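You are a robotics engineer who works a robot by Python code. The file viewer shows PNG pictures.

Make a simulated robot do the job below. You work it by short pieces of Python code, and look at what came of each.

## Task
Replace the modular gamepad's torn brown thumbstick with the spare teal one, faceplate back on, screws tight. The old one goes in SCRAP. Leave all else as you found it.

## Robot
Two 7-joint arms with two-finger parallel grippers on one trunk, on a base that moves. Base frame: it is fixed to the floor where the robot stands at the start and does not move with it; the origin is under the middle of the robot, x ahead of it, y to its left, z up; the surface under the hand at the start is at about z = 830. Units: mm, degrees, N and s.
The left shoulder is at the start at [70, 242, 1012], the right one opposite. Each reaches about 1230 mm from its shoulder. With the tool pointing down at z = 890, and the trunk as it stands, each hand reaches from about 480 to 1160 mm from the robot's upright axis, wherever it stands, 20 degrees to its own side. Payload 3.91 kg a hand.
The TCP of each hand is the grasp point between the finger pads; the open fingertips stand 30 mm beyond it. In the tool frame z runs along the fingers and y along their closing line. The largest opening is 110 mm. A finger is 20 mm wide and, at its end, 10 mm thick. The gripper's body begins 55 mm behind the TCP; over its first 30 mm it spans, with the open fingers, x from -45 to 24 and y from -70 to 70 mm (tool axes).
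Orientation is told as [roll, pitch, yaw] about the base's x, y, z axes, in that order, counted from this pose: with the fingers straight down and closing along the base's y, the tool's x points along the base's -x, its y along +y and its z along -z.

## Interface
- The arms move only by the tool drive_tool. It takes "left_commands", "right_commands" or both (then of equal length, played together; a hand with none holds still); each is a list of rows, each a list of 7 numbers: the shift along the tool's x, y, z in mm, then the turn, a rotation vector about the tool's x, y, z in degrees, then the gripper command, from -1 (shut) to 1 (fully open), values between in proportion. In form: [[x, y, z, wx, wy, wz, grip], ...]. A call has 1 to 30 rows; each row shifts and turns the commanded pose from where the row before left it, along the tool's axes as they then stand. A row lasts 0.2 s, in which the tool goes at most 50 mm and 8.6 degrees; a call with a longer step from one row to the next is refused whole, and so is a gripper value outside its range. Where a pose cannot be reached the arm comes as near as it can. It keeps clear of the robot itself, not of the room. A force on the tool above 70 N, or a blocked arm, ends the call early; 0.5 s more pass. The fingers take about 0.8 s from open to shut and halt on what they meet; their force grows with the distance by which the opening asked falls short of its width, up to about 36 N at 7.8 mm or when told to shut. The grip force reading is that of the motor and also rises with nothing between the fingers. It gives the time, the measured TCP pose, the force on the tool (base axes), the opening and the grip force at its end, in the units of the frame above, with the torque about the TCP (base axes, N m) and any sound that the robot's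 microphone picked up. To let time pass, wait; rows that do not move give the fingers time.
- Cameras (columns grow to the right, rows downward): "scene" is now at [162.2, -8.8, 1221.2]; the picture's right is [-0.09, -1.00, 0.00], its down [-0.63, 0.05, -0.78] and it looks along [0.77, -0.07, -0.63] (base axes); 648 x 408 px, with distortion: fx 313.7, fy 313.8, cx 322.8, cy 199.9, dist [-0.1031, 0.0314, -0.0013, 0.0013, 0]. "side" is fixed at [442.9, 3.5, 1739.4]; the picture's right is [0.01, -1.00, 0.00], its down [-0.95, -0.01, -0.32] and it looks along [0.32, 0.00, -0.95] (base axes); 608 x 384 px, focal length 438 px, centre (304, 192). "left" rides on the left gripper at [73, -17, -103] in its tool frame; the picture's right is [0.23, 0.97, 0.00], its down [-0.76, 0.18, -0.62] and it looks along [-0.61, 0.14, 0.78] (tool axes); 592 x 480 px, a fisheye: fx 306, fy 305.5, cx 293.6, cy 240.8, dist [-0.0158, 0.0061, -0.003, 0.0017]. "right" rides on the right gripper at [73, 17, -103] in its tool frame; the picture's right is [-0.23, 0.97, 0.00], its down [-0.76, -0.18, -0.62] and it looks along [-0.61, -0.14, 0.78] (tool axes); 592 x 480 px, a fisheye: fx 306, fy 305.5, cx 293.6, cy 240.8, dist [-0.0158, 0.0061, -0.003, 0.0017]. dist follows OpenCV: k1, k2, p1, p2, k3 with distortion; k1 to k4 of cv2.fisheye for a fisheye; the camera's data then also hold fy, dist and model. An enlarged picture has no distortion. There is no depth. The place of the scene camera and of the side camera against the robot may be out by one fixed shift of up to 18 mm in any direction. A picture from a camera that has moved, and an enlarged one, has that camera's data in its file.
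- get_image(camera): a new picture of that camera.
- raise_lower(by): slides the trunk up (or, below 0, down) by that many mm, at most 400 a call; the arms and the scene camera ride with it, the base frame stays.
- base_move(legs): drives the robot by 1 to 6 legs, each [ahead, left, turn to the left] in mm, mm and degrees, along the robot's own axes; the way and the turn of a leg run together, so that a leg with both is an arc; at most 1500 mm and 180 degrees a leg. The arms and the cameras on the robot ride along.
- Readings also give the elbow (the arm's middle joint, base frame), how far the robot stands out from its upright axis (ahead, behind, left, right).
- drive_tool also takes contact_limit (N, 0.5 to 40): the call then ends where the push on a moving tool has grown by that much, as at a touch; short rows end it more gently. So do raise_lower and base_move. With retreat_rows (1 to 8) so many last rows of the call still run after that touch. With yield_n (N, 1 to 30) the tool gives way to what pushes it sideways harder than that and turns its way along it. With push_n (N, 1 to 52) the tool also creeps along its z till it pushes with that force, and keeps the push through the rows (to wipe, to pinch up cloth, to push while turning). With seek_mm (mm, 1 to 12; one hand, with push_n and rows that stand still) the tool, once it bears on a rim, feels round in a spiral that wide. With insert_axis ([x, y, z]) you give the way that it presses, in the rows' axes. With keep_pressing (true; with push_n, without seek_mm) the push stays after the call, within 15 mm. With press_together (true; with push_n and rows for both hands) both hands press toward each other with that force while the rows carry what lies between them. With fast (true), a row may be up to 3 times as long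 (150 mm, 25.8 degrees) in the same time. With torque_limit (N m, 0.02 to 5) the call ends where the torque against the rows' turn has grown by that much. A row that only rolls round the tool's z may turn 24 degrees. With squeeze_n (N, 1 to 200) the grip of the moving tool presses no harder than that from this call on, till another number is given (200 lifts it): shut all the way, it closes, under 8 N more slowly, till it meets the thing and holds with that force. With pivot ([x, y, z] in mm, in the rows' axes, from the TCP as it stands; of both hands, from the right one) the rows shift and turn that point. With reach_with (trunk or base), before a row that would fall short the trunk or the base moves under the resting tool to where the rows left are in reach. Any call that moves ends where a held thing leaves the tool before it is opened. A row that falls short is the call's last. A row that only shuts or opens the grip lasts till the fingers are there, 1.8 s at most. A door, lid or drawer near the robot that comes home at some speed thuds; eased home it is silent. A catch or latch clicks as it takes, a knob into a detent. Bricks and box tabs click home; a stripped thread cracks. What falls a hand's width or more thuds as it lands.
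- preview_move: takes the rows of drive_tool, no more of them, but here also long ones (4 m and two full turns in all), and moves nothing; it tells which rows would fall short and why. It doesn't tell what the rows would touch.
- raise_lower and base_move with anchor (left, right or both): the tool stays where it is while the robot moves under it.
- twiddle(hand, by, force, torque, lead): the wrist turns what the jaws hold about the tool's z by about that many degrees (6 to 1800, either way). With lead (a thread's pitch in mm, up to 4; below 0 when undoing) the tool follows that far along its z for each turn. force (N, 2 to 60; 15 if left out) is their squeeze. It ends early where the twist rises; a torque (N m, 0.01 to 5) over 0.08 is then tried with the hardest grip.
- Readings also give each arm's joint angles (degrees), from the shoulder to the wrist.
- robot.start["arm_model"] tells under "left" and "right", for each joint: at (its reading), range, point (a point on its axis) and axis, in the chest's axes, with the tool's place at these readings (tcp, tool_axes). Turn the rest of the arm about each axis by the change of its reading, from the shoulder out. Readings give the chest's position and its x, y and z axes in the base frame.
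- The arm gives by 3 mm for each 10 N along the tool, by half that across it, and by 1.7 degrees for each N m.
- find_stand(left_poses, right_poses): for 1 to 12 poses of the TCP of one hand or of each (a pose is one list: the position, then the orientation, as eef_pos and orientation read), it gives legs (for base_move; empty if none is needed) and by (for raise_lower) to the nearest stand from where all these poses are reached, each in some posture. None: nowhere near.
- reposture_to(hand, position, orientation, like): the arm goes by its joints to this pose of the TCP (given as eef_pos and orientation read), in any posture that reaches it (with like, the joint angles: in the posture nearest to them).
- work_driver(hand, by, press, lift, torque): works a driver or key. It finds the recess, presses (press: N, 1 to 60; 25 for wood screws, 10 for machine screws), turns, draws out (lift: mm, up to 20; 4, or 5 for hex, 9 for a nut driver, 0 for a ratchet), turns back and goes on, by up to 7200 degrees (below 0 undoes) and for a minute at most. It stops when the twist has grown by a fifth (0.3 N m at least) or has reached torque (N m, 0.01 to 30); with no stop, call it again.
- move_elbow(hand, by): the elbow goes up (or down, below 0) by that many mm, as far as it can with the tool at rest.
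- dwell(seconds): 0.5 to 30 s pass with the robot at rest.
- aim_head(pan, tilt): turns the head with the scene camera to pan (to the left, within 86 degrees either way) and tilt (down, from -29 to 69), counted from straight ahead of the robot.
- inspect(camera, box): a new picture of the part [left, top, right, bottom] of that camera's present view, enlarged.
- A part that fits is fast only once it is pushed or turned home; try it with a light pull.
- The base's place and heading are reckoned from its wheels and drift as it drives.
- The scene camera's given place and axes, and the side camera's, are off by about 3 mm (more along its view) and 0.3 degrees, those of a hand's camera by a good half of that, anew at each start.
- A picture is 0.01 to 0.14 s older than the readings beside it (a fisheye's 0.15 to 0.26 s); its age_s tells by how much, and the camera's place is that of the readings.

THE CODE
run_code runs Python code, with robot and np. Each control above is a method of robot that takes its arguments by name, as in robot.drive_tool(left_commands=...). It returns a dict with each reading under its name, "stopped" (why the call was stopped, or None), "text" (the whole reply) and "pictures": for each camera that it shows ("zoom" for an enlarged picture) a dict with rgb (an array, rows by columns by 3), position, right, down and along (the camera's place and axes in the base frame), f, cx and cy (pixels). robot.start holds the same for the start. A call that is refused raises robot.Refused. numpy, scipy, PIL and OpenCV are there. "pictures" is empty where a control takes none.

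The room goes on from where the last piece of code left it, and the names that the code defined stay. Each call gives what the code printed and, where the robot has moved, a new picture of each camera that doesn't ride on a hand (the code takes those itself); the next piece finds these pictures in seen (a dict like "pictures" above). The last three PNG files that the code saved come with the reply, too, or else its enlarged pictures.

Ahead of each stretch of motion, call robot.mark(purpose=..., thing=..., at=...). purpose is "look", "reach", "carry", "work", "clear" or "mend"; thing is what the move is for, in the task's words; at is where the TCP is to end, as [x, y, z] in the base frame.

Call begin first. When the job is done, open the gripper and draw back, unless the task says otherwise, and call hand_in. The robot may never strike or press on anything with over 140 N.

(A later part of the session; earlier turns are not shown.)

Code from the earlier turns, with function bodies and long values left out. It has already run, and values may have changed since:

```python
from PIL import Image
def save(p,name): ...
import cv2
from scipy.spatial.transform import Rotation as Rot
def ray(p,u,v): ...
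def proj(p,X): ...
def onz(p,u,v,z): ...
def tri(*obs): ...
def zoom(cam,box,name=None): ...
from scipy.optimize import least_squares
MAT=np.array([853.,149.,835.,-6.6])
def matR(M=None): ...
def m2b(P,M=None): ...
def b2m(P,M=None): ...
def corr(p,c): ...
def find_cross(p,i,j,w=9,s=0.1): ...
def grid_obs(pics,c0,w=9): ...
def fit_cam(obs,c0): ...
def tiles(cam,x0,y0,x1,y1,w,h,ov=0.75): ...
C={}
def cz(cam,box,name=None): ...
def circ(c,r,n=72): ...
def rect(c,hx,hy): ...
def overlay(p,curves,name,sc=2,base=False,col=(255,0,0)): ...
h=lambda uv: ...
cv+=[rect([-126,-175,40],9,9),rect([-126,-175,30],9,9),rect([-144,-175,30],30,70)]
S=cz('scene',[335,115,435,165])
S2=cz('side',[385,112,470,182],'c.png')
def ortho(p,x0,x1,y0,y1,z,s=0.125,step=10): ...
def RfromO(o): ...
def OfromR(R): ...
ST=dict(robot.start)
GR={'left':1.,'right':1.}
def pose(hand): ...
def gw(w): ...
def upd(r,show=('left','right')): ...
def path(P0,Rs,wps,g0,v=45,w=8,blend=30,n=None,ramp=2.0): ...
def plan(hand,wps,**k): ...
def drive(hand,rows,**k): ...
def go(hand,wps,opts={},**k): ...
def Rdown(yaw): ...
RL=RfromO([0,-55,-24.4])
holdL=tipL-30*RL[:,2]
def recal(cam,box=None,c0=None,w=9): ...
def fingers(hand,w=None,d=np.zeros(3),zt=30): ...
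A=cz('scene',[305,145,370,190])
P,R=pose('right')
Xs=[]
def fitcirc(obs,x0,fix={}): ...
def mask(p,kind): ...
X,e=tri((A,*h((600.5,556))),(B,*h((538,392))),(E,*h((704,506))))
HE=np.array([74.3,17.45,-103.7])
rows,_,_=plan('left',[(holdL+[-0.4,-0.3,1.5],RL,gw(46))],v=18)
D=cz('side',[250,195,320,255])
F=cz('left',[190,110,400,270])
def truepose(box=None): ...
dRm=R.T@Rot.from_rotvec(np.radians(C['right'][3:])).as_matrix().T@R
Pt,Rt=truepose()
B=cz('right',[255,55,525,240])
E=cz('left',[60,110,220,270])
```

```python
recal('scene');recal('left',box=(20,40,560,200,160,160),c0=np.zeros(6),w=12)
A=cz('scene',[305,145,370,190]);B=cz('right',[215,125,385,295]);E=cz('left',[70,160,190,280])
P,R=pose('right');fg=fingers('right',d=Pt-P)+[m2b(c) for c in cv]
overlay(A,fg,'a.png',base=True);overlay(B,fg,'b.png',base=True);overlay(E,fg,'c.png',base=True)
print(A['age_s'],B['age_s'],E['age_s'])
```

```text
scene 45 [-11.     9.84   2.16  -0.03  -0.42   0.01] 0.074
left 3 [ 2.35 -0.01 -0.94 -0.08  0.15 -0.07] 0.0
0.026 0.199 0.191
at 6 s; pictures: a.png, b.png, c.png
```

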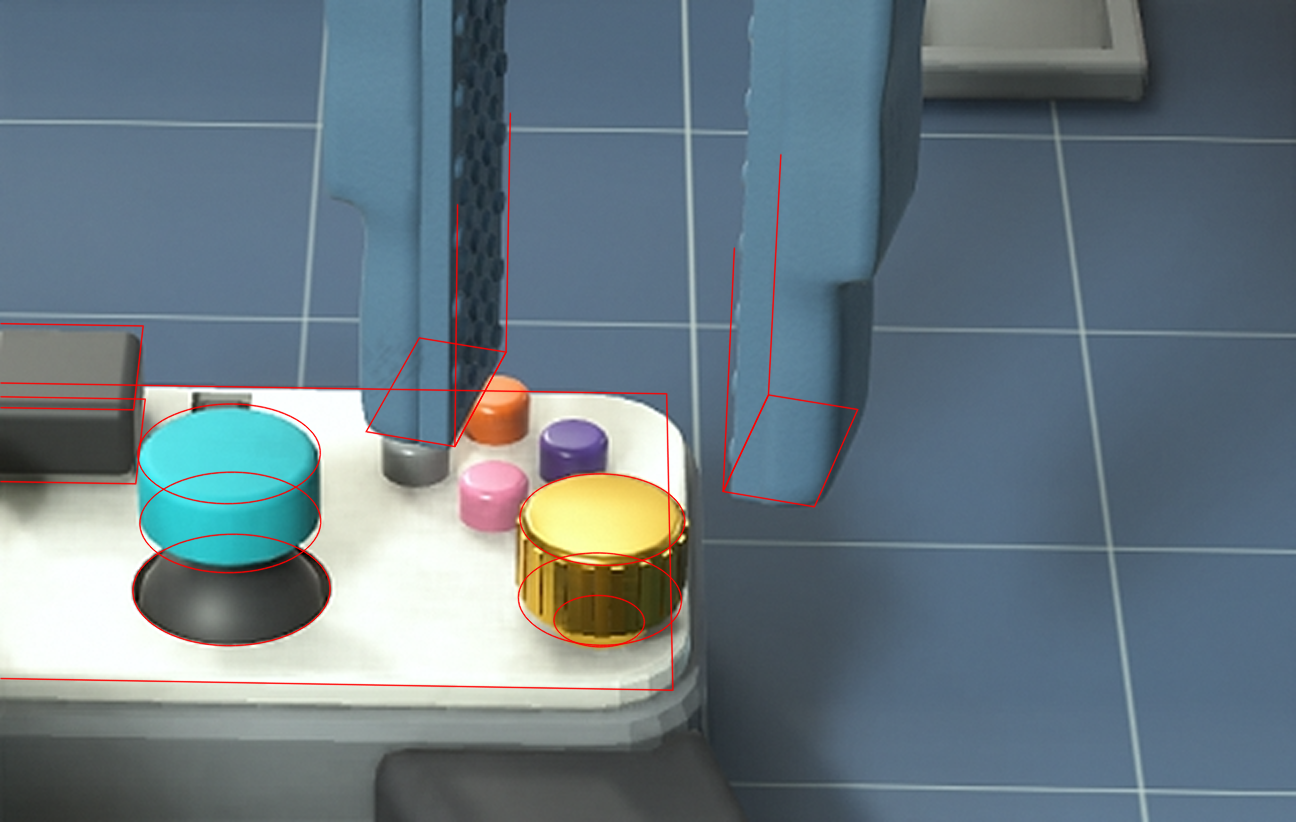

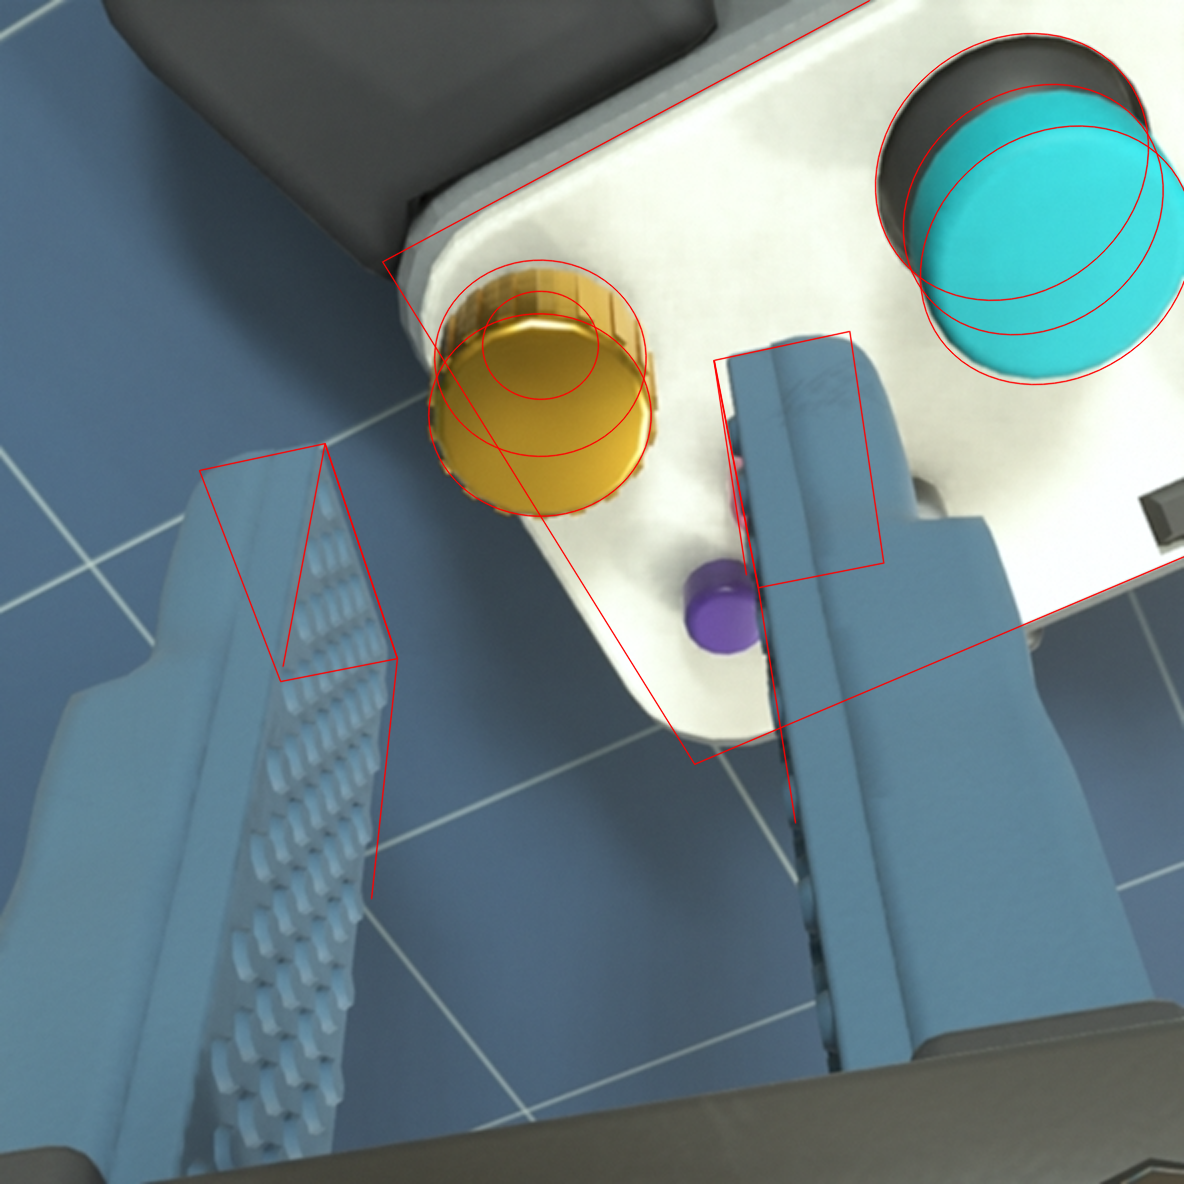

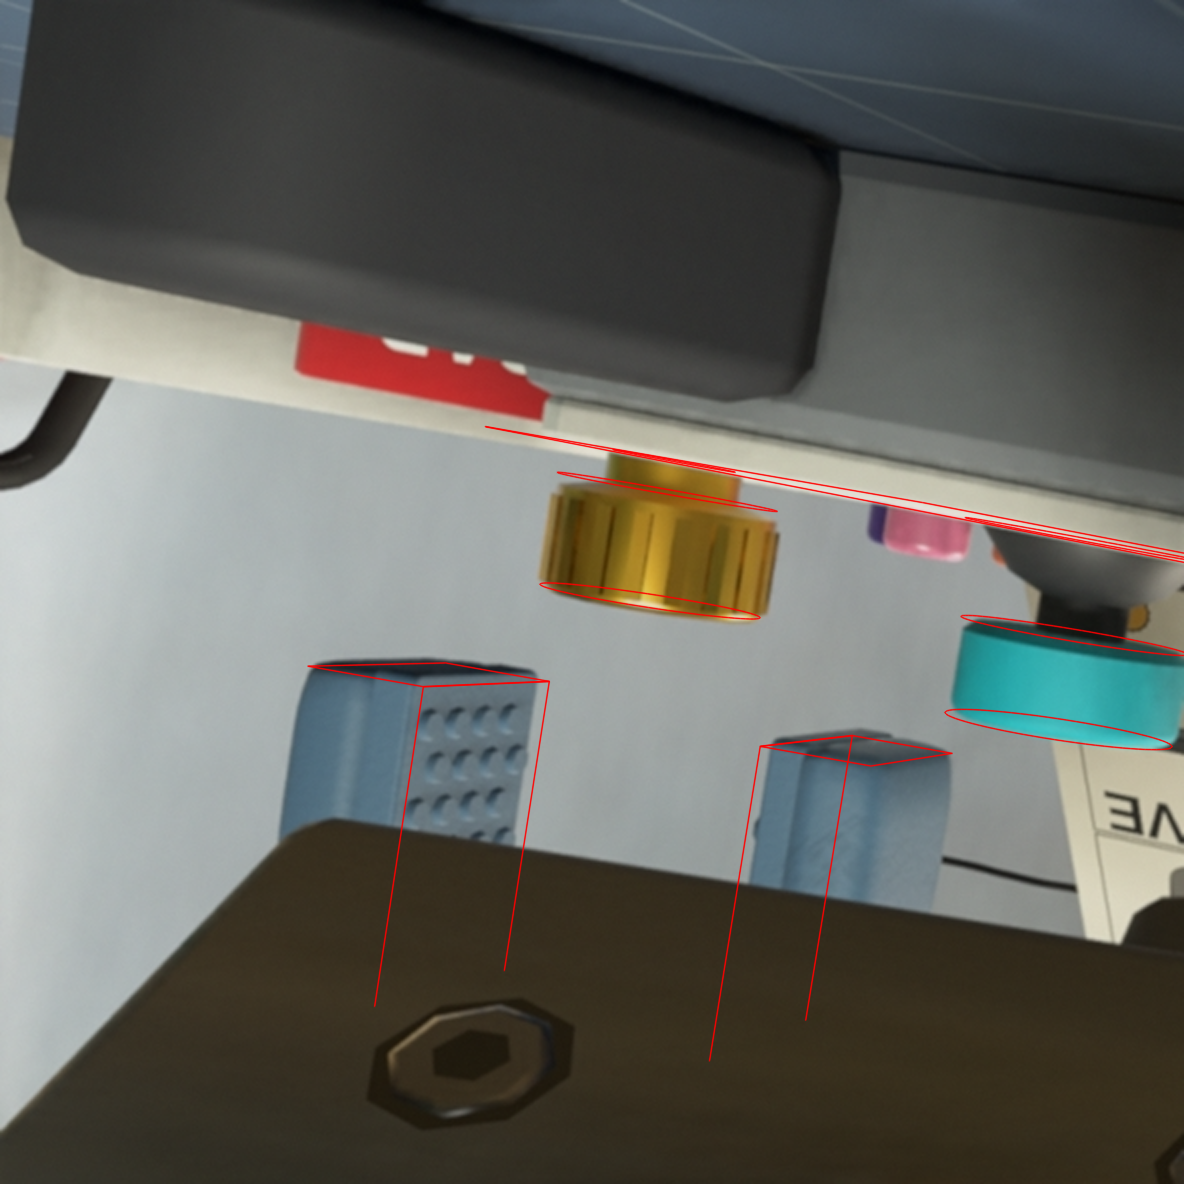

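```python
HE=np.array([74.45,17.5,-104.2])
def rel(hand,dm,g=None,R=None,opts={},**k):
    P,_=pose(hand); return go(hand,[(P+matR()@np.array(dm,float),R,g)],opts=opts,**k)
robot.mark(purpose='reach',thing='right screw',at=list(map(float,m2b([-161,-237,66]))))
rel('right',[-160.8+158.05,-237.1+237.9,36-53.9],gw(29.8),v=12)
robot.mark(purpose='work',thing='right screw (undo)',at=list(map(float,m2b([-161,-237,72]))))
r=upd(robot.twiddle(hand='right',by=-360,force=20,torque=0.6,lead=-0.8))
def side(box,name,curves=(),sc=2):
    E=cz('left',box);overlay(E,list(curves),name,sc=sc);Image.open(name).rotate(180).save(name);return E
def ticks(x,y,zs,r=9.5): return [circ([x,y,z],r) for z in zs]
Pt,Rt=truepose()
E=side([80,175,170,255],'a.png',ticks(-161,-237,[30,34,43.5]))
B=cz('right',[215,125,385,295]);overlay(B,cv,'b.png',sc=1)
```

```text
left p [635.1  64.9 864.3] o [  0.  -55.4 -24.5] F [ 0.7 -0.6  2.2] T [-0.01  0.   -0.1 ] w 36.5 gf 35.6
right p [663.8 -67.1 903.3] o [  0.   0. -22.] F [-0.6 -0.1  0.4] T [ 0.03 -0.02 -0.01] w 29.8 gf 0.0
time_s: 7.3 | right joints allow a turn about the tool's z of: [250.0, -90.0] | stopped: None
left p [634.9  64.3 866.1] o [ -0.1 -55.4 -24.4] F [0.6 0.3 2.2] T [ 0.28 -0.07  0.02] w 36.4 gf 35.5
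right p [664.5 -66.7 904.9] o [  0.    0.3 -21.5] F [-0.2  0.5  0.2] T [0.04 0.01 0.01] w 26.6 gf 0.0
time_s: 27.3 | fingers rolled: -360.0 | strokes: 3 | stopped: None
right 30 [-0.2   0.89 -1.19  0.14  0.11 -0.14] 0.058
true TCP (mat) [-160.87 -237.22   67.31] tip [-160.98 -237.1    37.31] err [ 1.43 -1.46 -2.59] o [  0.16   0.27 -21.61]
at 27 s; pictures: scene, side, a.png, b.png
```

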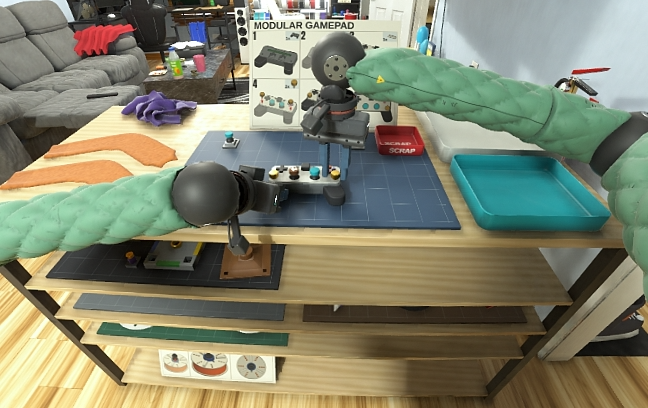

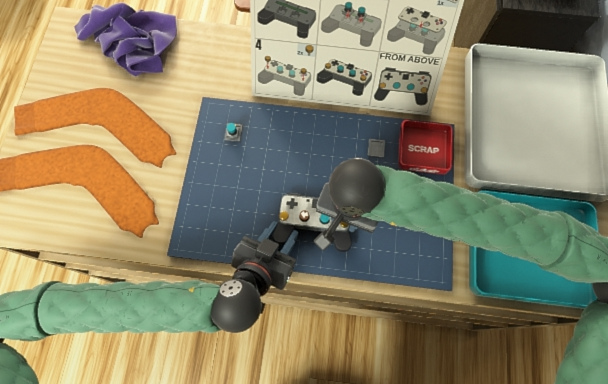

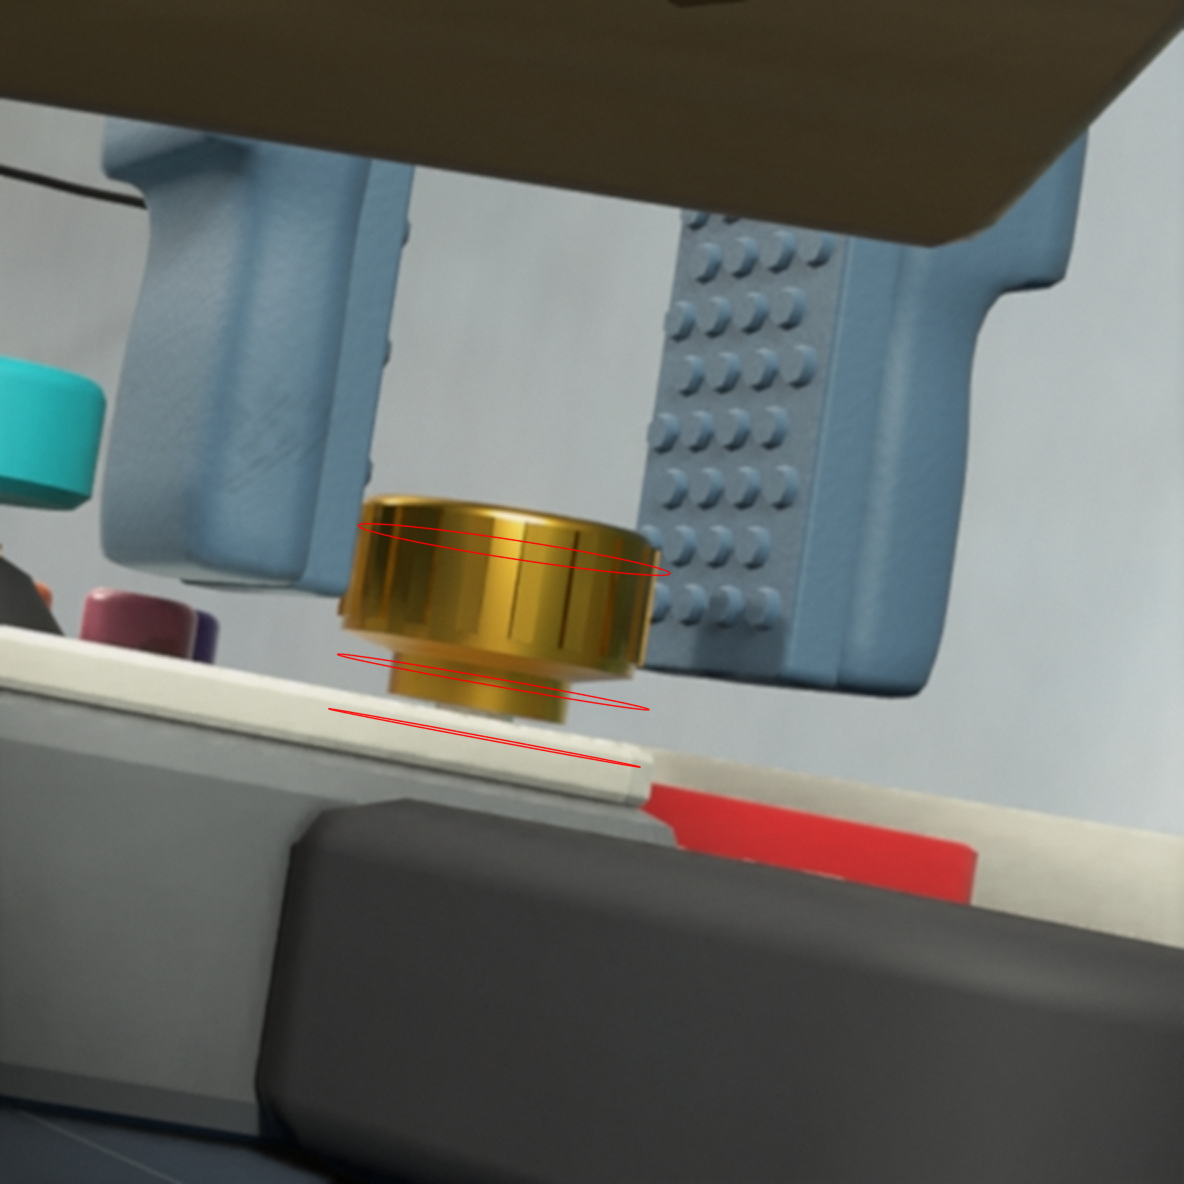

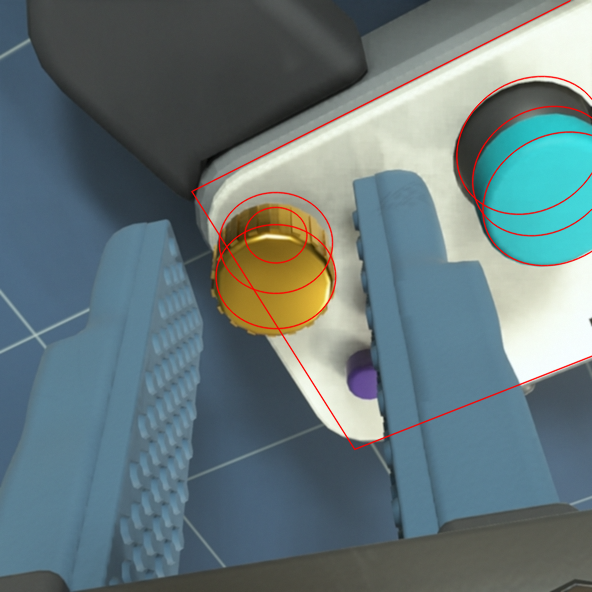

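```python
print(r['text'])
recal('scene')
A=cz('scene',[280,150,365,212]);overlay(A,cv,'a.png')
E=side([60,110,220,270],'b.png',[],sc=1)
```

```text
time_s: 27.3
left_eef_pos: [634.9, 64.3, 866.1]
left_orientation: [-0.1, -55.4, -24.4]
left_wrist_force: [0.6, 0.3, 2.2]
left_mean force: [0.97, 1.38, 1.55]
left_ft_torque: [0.28, -0.07, 0.02]
left_grip_width: 36.4
left_finger_force: 35.5
left_joint angles: [72.9, 48.3, -76.7, 139.7, 31.8, -75.1, 68.0]
left_elbow: [440.8, 623.3, 906.7]
right_eef_pos: [664.5, -66.7, 904.9]
right_orientation: [0.0, 0.3, -21.5]
right_wrist_force: [-0.2, 0.5, 0.2]
right_mean force: [0.0, -1.34, 0.21]
right_ft_torque: [0.04, 0.01, 0.01]
right_grip_width: 26.6
right_finger_force: 0.0
right_joint angles: [87.4, 37.1, -76.8, 115.7, -86.9, 101.3, -79.9]
right_elbow: [523.6, -541.6, 999.2]
trunk travel left (down, up): [-458.0, 482.0]
robot x, y, heading: [1.5, 0.4, 0.0]
stands out: [717.0, 270.0, 709.0, 625.0]
chest position: [8.7, 1.1, 1011.9]
chest axes: [[1.0, 0.0, -0.0092], [0.0, 1.0, -0.0006], [0.0092, 0.0006, 1.0]]
head pan, tilt: [-5.0, 38.4]
fingers rolled: -360.0
strokes: 3
scene 45 [-10.92   9.82   2.12  -0.03  -0.42   0.02] 0.077
at 27 s; pictures: a.png, b.png
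```

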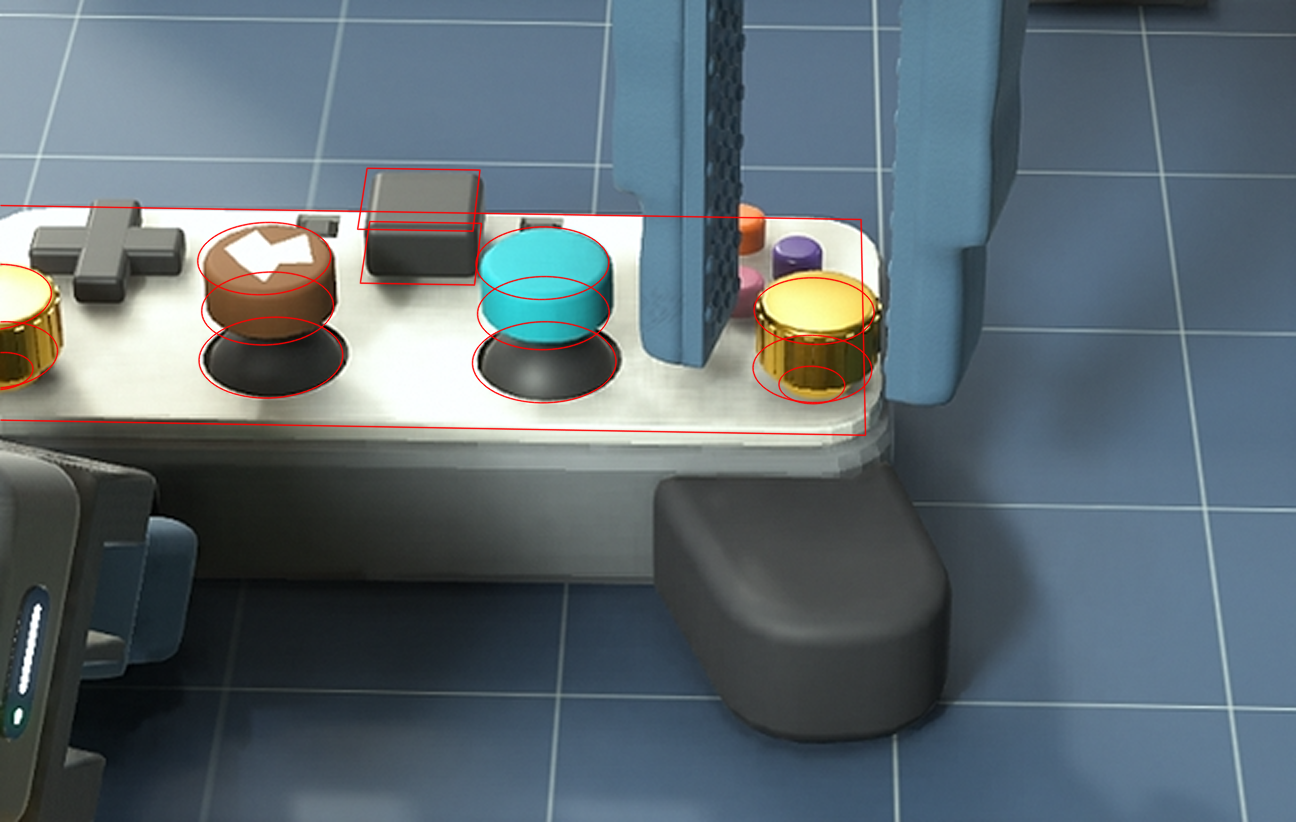

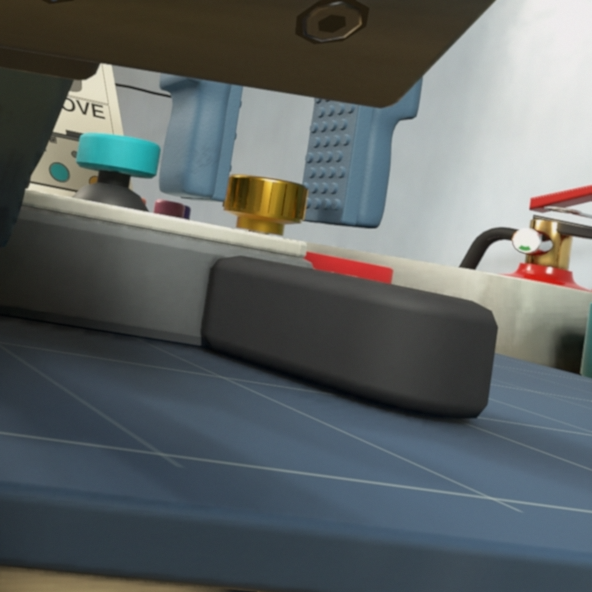

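```python
r=upd(robot.twiddle(hand='right',by=-720,force=15,lead=-0.8));print(ST['right_elbow'],ST['right_joint angles'])
E=side([80,175,170,255],'a.png',ticks(-161,-237,[30,34,43.5]),sc=1)
```

```text
left p [634.6  64.  866.1] o [ -0.9 -55.7 -23.9] F [-0.8 -0.6  0.3] T [ 0.21 -0.03 -0.05] w 36.4 gf 35.0
right p [664.  -69.1 906.1] o [  0.    1.  -21.5] F [-1.3  0.2  0.6] T [0.   0.   0.02] w 27.9 gf 0.0
time_s: 68.0 | fingers rolled: -720.0 | strokes: 5 | stopped: None
[522.1, -539.4, 994.4] [86.1, 37.0, -75.4, 115.6, -87.1, 102.0, -79.9]
at 68 s; pictures: scene, side, a.png
```

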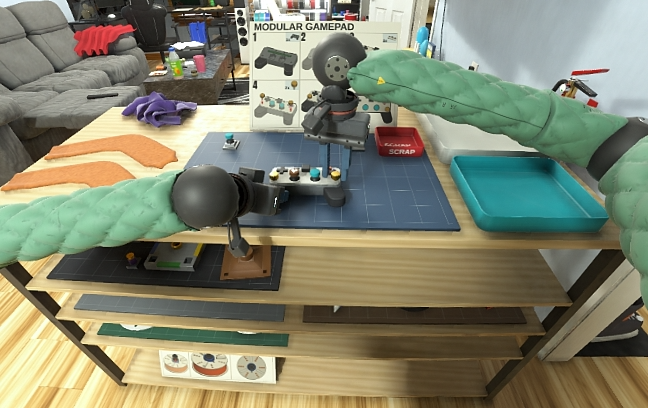

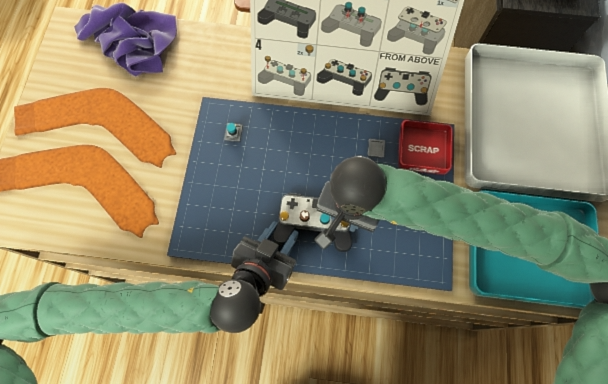

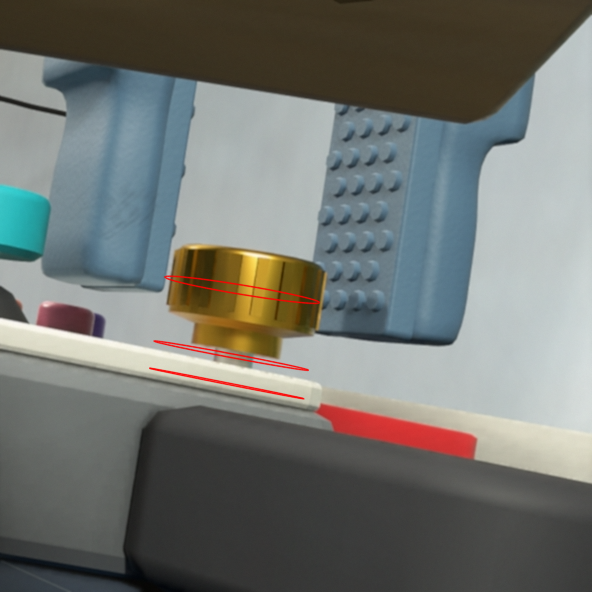

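```python
print(r['text'])
def cmp(cam,box,sc=4):
    a=robot.start['pictures'][cam]['rgb'];b=robot.get_image(camera=cam)['pictures'][cam]['rgb']
    f=lambda x:cv2.resize(x[box[1]:box[3],box[0]:box[2]],None,fx=sc,fy=sc,interpolation=cv2.INTER_CUBIC)
    return np.hstack([f(a),f(b)])
Image.fromarray(cmp('side',[440,170,608,330])).save('a.png')
Image.fromarray(cmp('scene',[430,100,648,270],3)).save('b.png')
```

```text
time_s: 68.0
left_eef_pos: [634.6, 64.0, 866.1]
left_orientation: [-0.9, -55.7, -23.9]
left_wrist_force: [-0.8, -0.6, 0.3]
left_mean force: [0.17, -0.16, -0.19]
left_ft_torque: [0.21, -0.03, -0.05]
left_grip_width: 36.4
left_finger_force: 35.0
left_joint angles: [72.3, 48.5, -76.7, 139.7, 31.0, -74.2, 68.2]
left_elbow: [439.8, 625.1, 907.6]
right_eef_pos: [664.0, -69.1, 906.1]
right_orientation: [0.0, 1.0, -21.5]
right_wrist_force: [-1.3, 0.2, 0.6]
right_mean force: [-0.25, -0.86, -0.18]
right_ft_torque: [0.0, 0.0, 0.02]
right_grip_width: 27.9
right_finger_force: 0.0
right_joint angles: [86.1, 37.0, -75.4, 115.6, -87.1, 102.0, -79.9]
right_elbow: [522.1, -539.4, 994.4]
trunk travel left (down, up): [-458.0, 482.0]
robot x, y, heading: [1.5, 0.4, 0.0]
stands out: [719.0, 270.0, 711.0, 626.0]
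chest position: [9.7, 0.3, 1014.6]
chest axes: [[1.0, 0.0001, -0.0093], [-0.0001, 1.0, -0.0006], [0.0093, 0.0006, 1.0]]
head pan, tilt: [-5.0, 38.4]
fingers rolled: -720.0
strokes: 5
at 68 s; pictures: a.png, b.png
```

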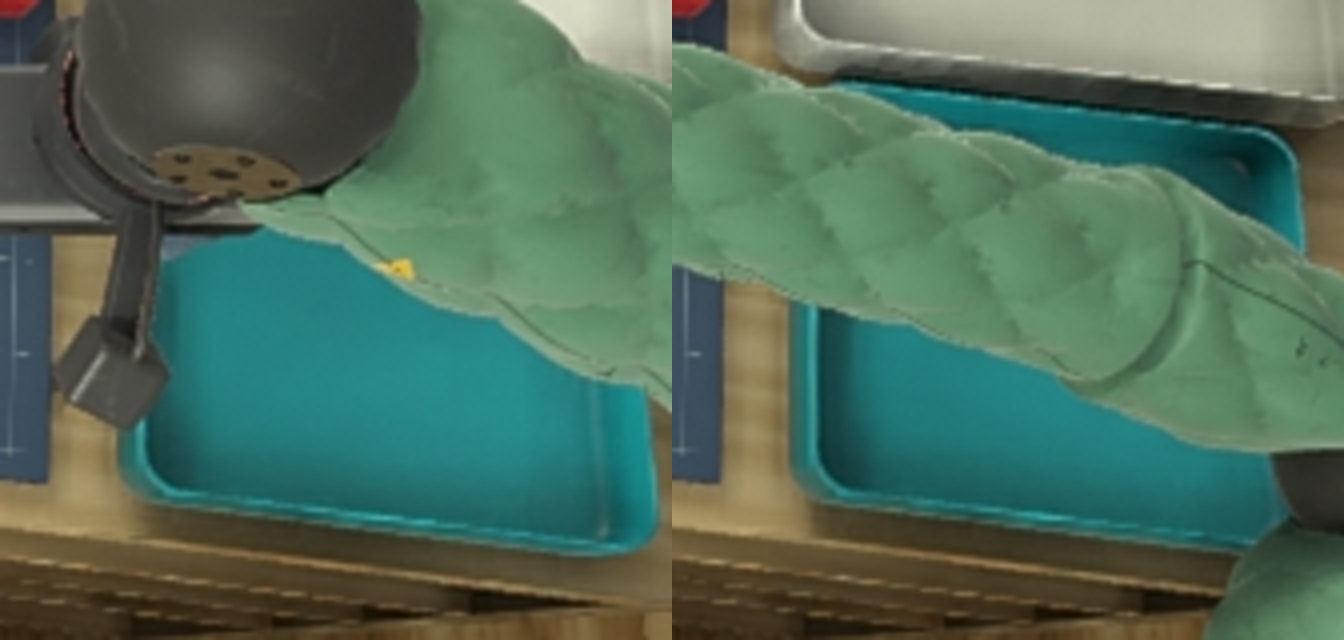

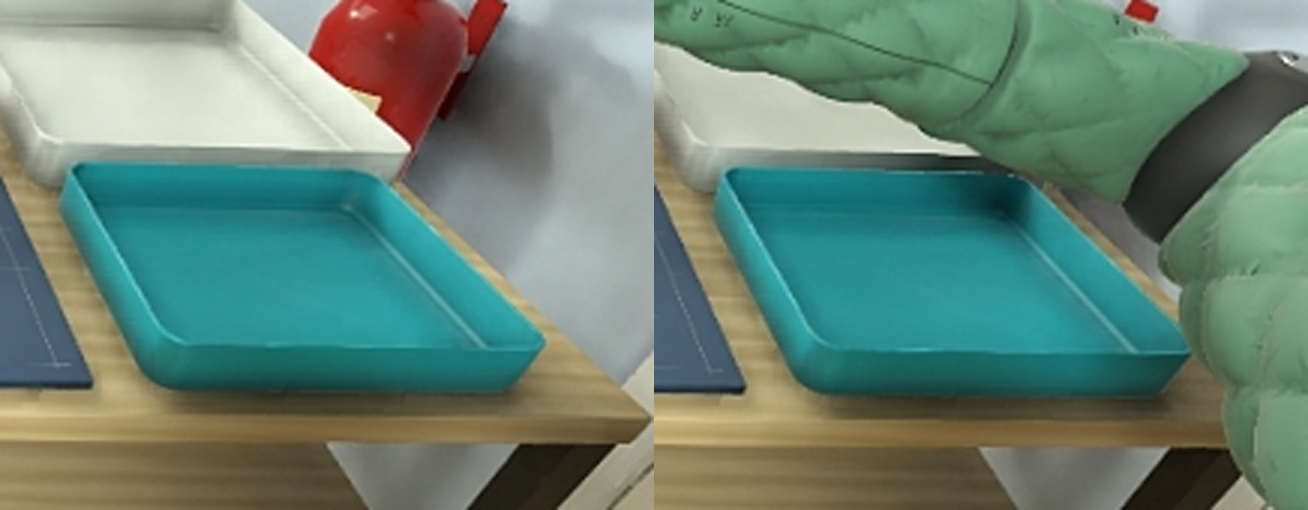

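```python
r=upd(robot.twiddle(hand='right',by=-1260,force=15,lead=-0.8));print(ST['right_elbow'],ST['right_joint angles'])
E=side([80,175,170,255],'a.png',ticks(-161,-237,[30,34,43.5]),sc=1)
recal('scene');A=cz('scene',[305,145,370,190]);overlay(A,cv,'b.png')
```

```text
left p [634.5  64.3 866.1] o [ -1.1 -55.8 -23.5] F [ 0.6  0.4 -0.1] T [ 0.24 -0.02  0.05] w 36.4 gf 36.0
right p [664.6 -69.6 911.2] o [ 0.6  0.9 48.7] F [ 0.6  0.  -0.5] T [-0.05 -0.03  0.  ] w 16.8 gf 13.2
time_s: 87.8 | fingers rolled: -430.0 | strokes: 3 | stopped: it has come off its thread and is still held | stopped: it has come off its thread and is still held
[525.4, -539.5, 1001.6] [87.3, 37.0, -76.1, 115.4, -86.1, 102.3, -150.1]
scene 45 [-11.04   9.67   2.12  -0.03  -0.42   0.03] 0.079
at 88 s; pictures: scene, side, a.png, b.png
```

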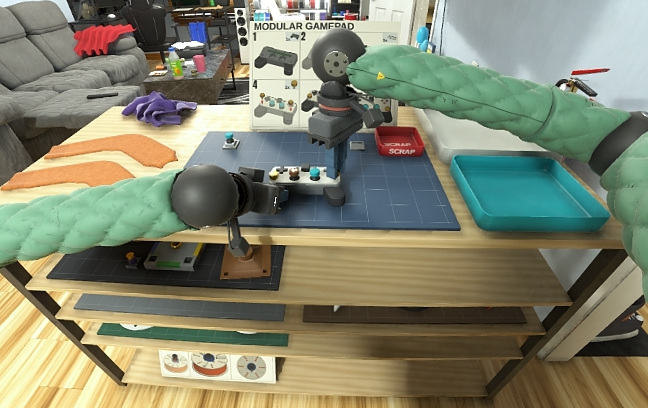

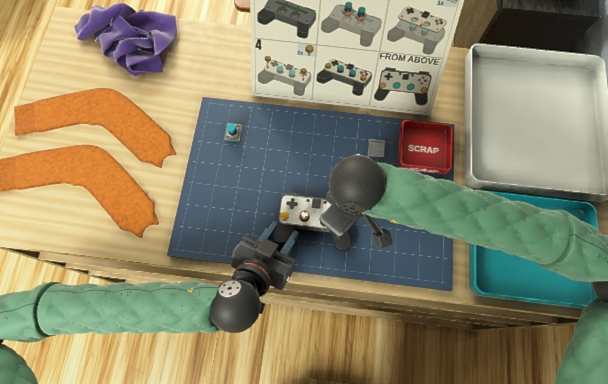

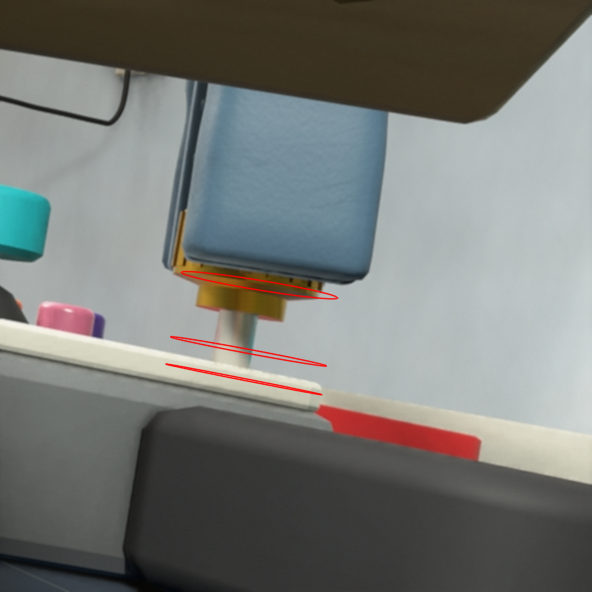

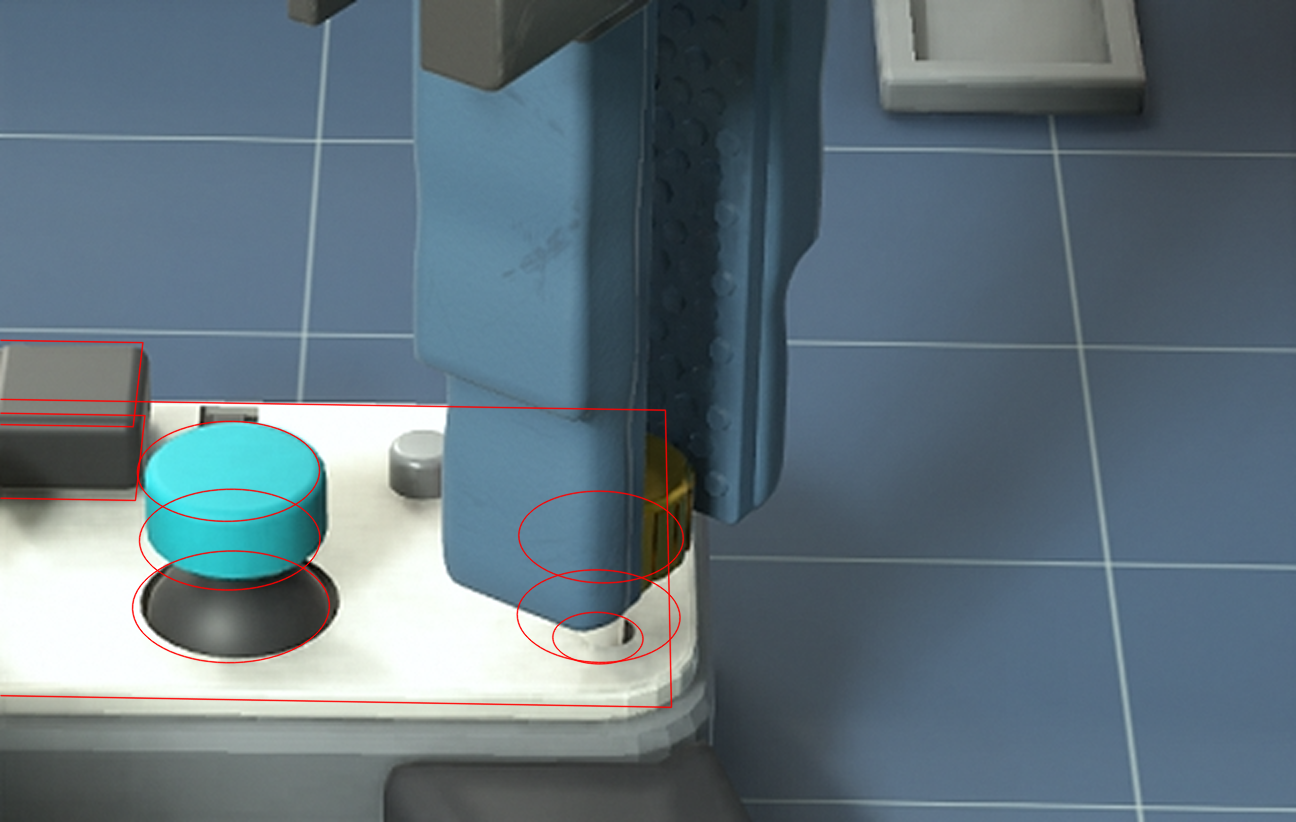

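```python
GR['right']=gw(29)
P,R=pose('right')
err=np.array([1.6,-0.3,-2.6])
tgt=m2b([-161,-113.8,66])-err
wps=[(P+[0,0,22],None,None),(tgt+[0,0,28],Rdown(-15),None),(tgt+[0,0,14],None,None)]
rows,_,_=plan('right',wps,blend=12)
print(len(rows))
print(robot.preview_move(right_commands=rows+[[0,0,14,0,0,0,gw(29)]]+[[0,0,0,0,0,20,gw(29)]]*4+[[0,0,0,0,0,-20,gw(29)]]*8)['text'])
sd=corr(robot.get_image(camera='side')['pictures']['side'],C['side'])
K=cz('side',[330,85,450,175]);Image.fromarray(ortho(K,-50,140,-400,-200,0,s=0.2)).save('a.png')
for uv in [(165,50),(437,75),(433,312),(158,283)]: print(b2m(onz(S2,*uv,835+28)))
for uv in [(262,113),(520,114),(578,238),(288,235)]: print(b2m(onz(S,*uv,835+28)))
```

```text
11
every row is in reach
[  91.89 -344.44   28.  ]
[  94.04 -454.55   28.  ]
[ -10.26 -454.4    28.  ]
[ -11.16 -346.84   28.  ]
[  95.24 -347.34   28.  ]
[  97.46 -454.37   28.  ]
[  -8.98 -454.07   28.  ]
[  -9.83 -346.04   28.  ]
at 88 s; pictures: scene, side, a.png
```

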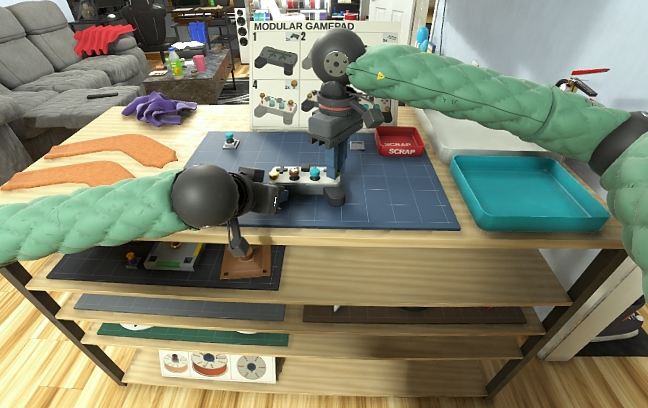

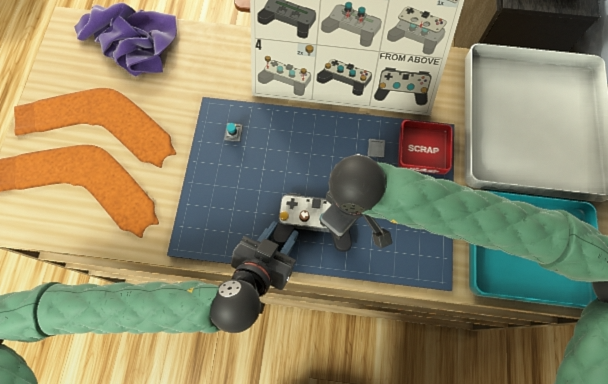

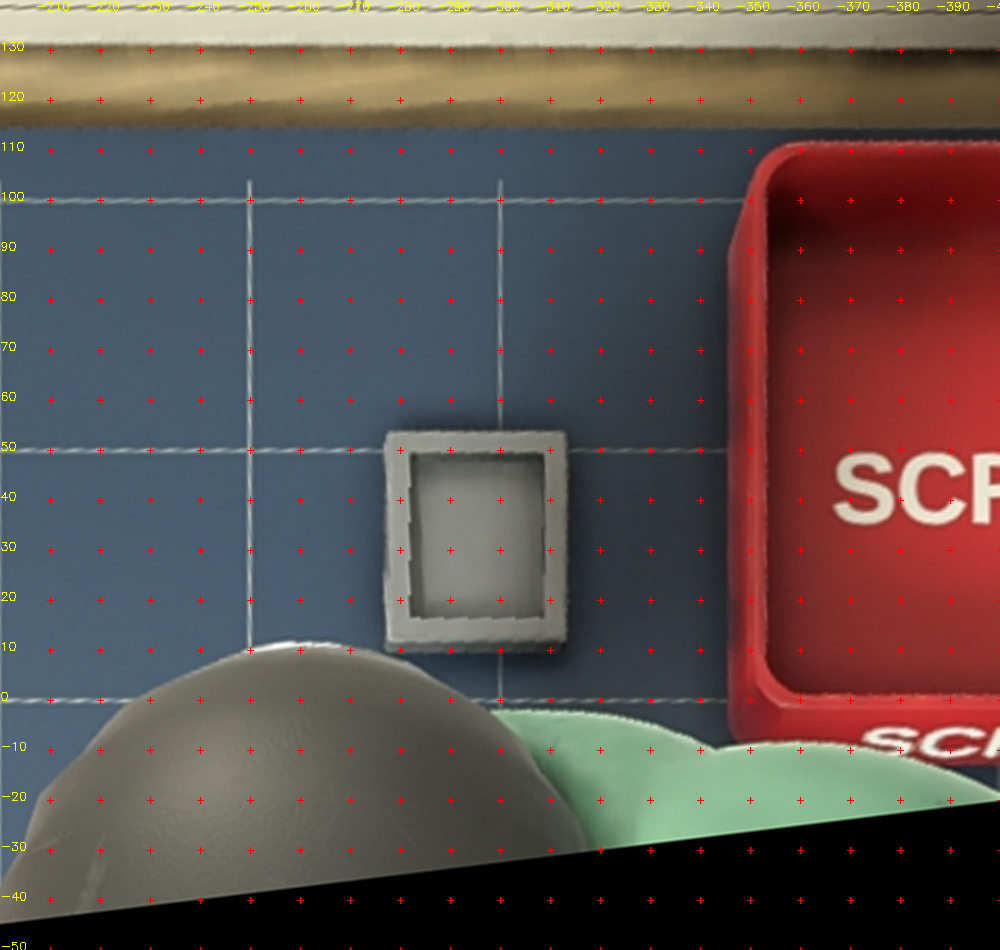

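```python
P,R=pose('right')
robot.mark(purpose='carry',thing='right screw (left loose in its faceplate hole)',at=list(map(float,P-[0,0,3.2])))
drive('right',[[0,0,1.6,0,0,0,-1],[0,0,1.6,0,0,0,-1],[0,0,0,0,0,0,-1]],squeeze_n=15)
E=side([80,175,170,255],'a.png',[],sc=1)
robot.mark(purpose='clear',thing='right screw',at=list(map(float,P+[0,0,18])))
drive('right',[[0,0,0,0,0,0,gw(28)]])
E=side([80,175,170,255],'b.png',[],sc=1)
```

```text
left p [634.5  64.3 866.1] o [ -1.1 -55.8 -23.6] F [-0.4  1.1  0.1] T [ 0.21 -0.02  0.06] w 36.4 gf 36.4
right p [664.3 -69.6 909.4] o [ 0.6  0.9 48.7] F [ 0.2 -0.3 -0.5] T [ 0.01 -0.02 -0.01] w 16.8 gf 13.7
time_s: 88.4 | right joints allow a turn about the tool's z of: [320.0, -20.0] | stopped: None
left p [634.5  64.3 866. ] o [ -1.  -55.7 -23.8] F [ 0.7 -0.7 -0.1] T [ 0.24 -0.03  0.05] w 36.4 gf 36.1
right p [664.6 -67.8 909.4] o [ 0.7  0.9 48.7] F [-0.4 -0.4  0.3] T [ 0.01  0.03 -0.01] w 28.0 gf 0.1
time_s: 89.4 | right joints allow a turn about the tool's z of: [320.0, -20.0] | stopped: None
at 89 s; pictures: scene, side, a.png, b.png
```

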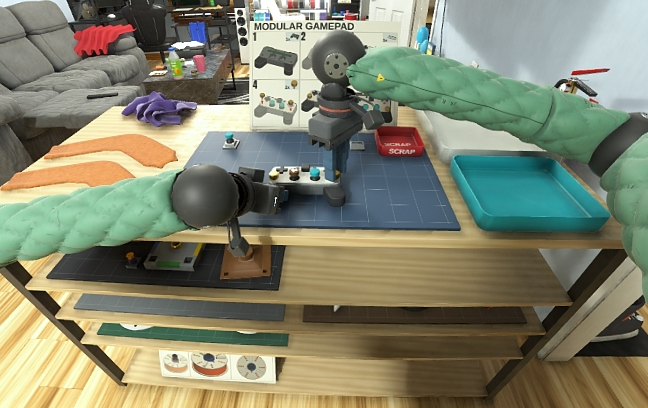

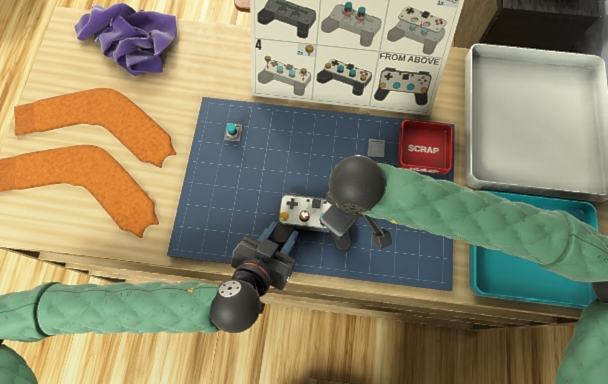

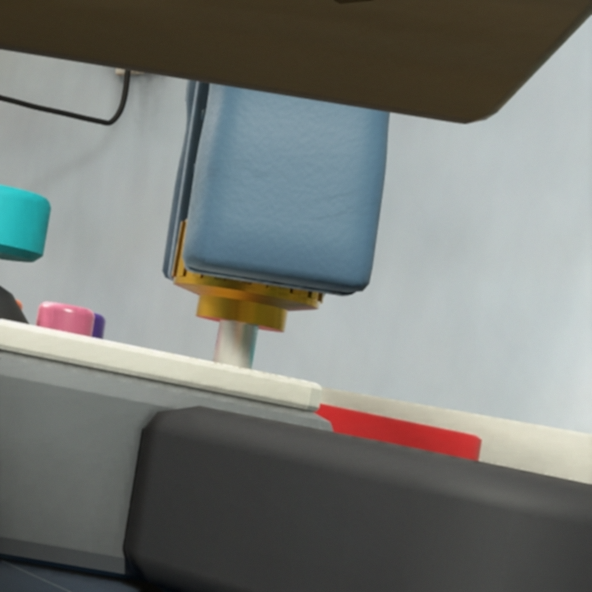

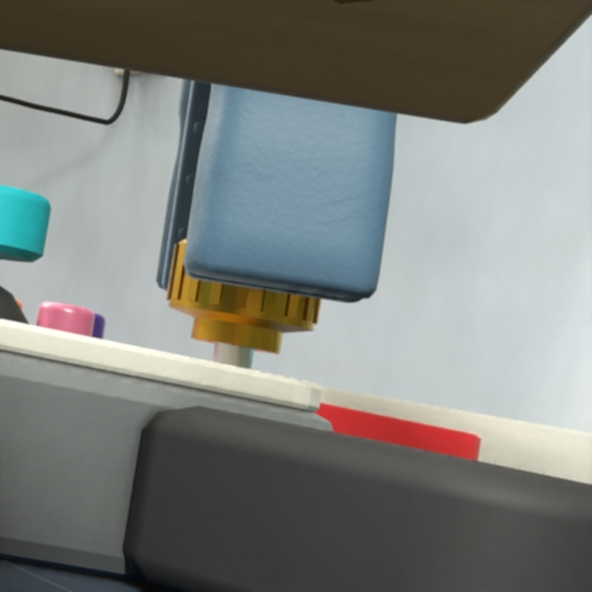

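```python
P,R=pose('right')
wps=[(P+[0,0,22],None,None),(tgt+[0,0,28],Rdown(-15),None),(tgt+[0,0,13],None,None)]
robot.mark(purpose='reach',thing='left screw',at=list(map(float,tgt)))
go('right',wps,blend=10)
import time; time.sleep(0.4)
Pt,Rt=truepose()
B=cz('right',[60,90,400,300]);overlay(B,cv,'a.png')
E=side([235,150,345,250],'b.png',[],sc=1)
recal('scene');A=cz('scene',[255,145,350,205]);overlay(A,cv,'c.png')
```

```text
left p [634.7  64.6 866. ] o [ -1.1 -55.9 -23.8] F [ 0.7 -0.4 -0.2] T [ 0.19 -0.02 -0.04] w 36.4 gf 35.9
right p [677.1  54.4 915.7] o [ -0.2   0.  -15.2] F [ 0.4 -0.7 -0.1] T [ 0.02 -0.01  0.  ] w 28.0 gf 0.0
time_s: 92.3 | right joints allow a turn about the tool's z of: [250.0, -90.0] | stopped: None
right 33 [ 0.31  0.59 -2.05 -0.04  0.14  0.08] 0.066
true TCP (mat) [-161.46 -115.41   77.8 ] tip [-161.44 -115.52   47.8 ] err [ 2.24 -1.48 -2.9 ] o [ -0.21  -0.06 -15.09]
scene 43 [-10.98   9.88   2.12  -0.03  -0.42   0.01] 0.077
at 92 s; pictures: scene, side, a.png, b.png, c.png
```

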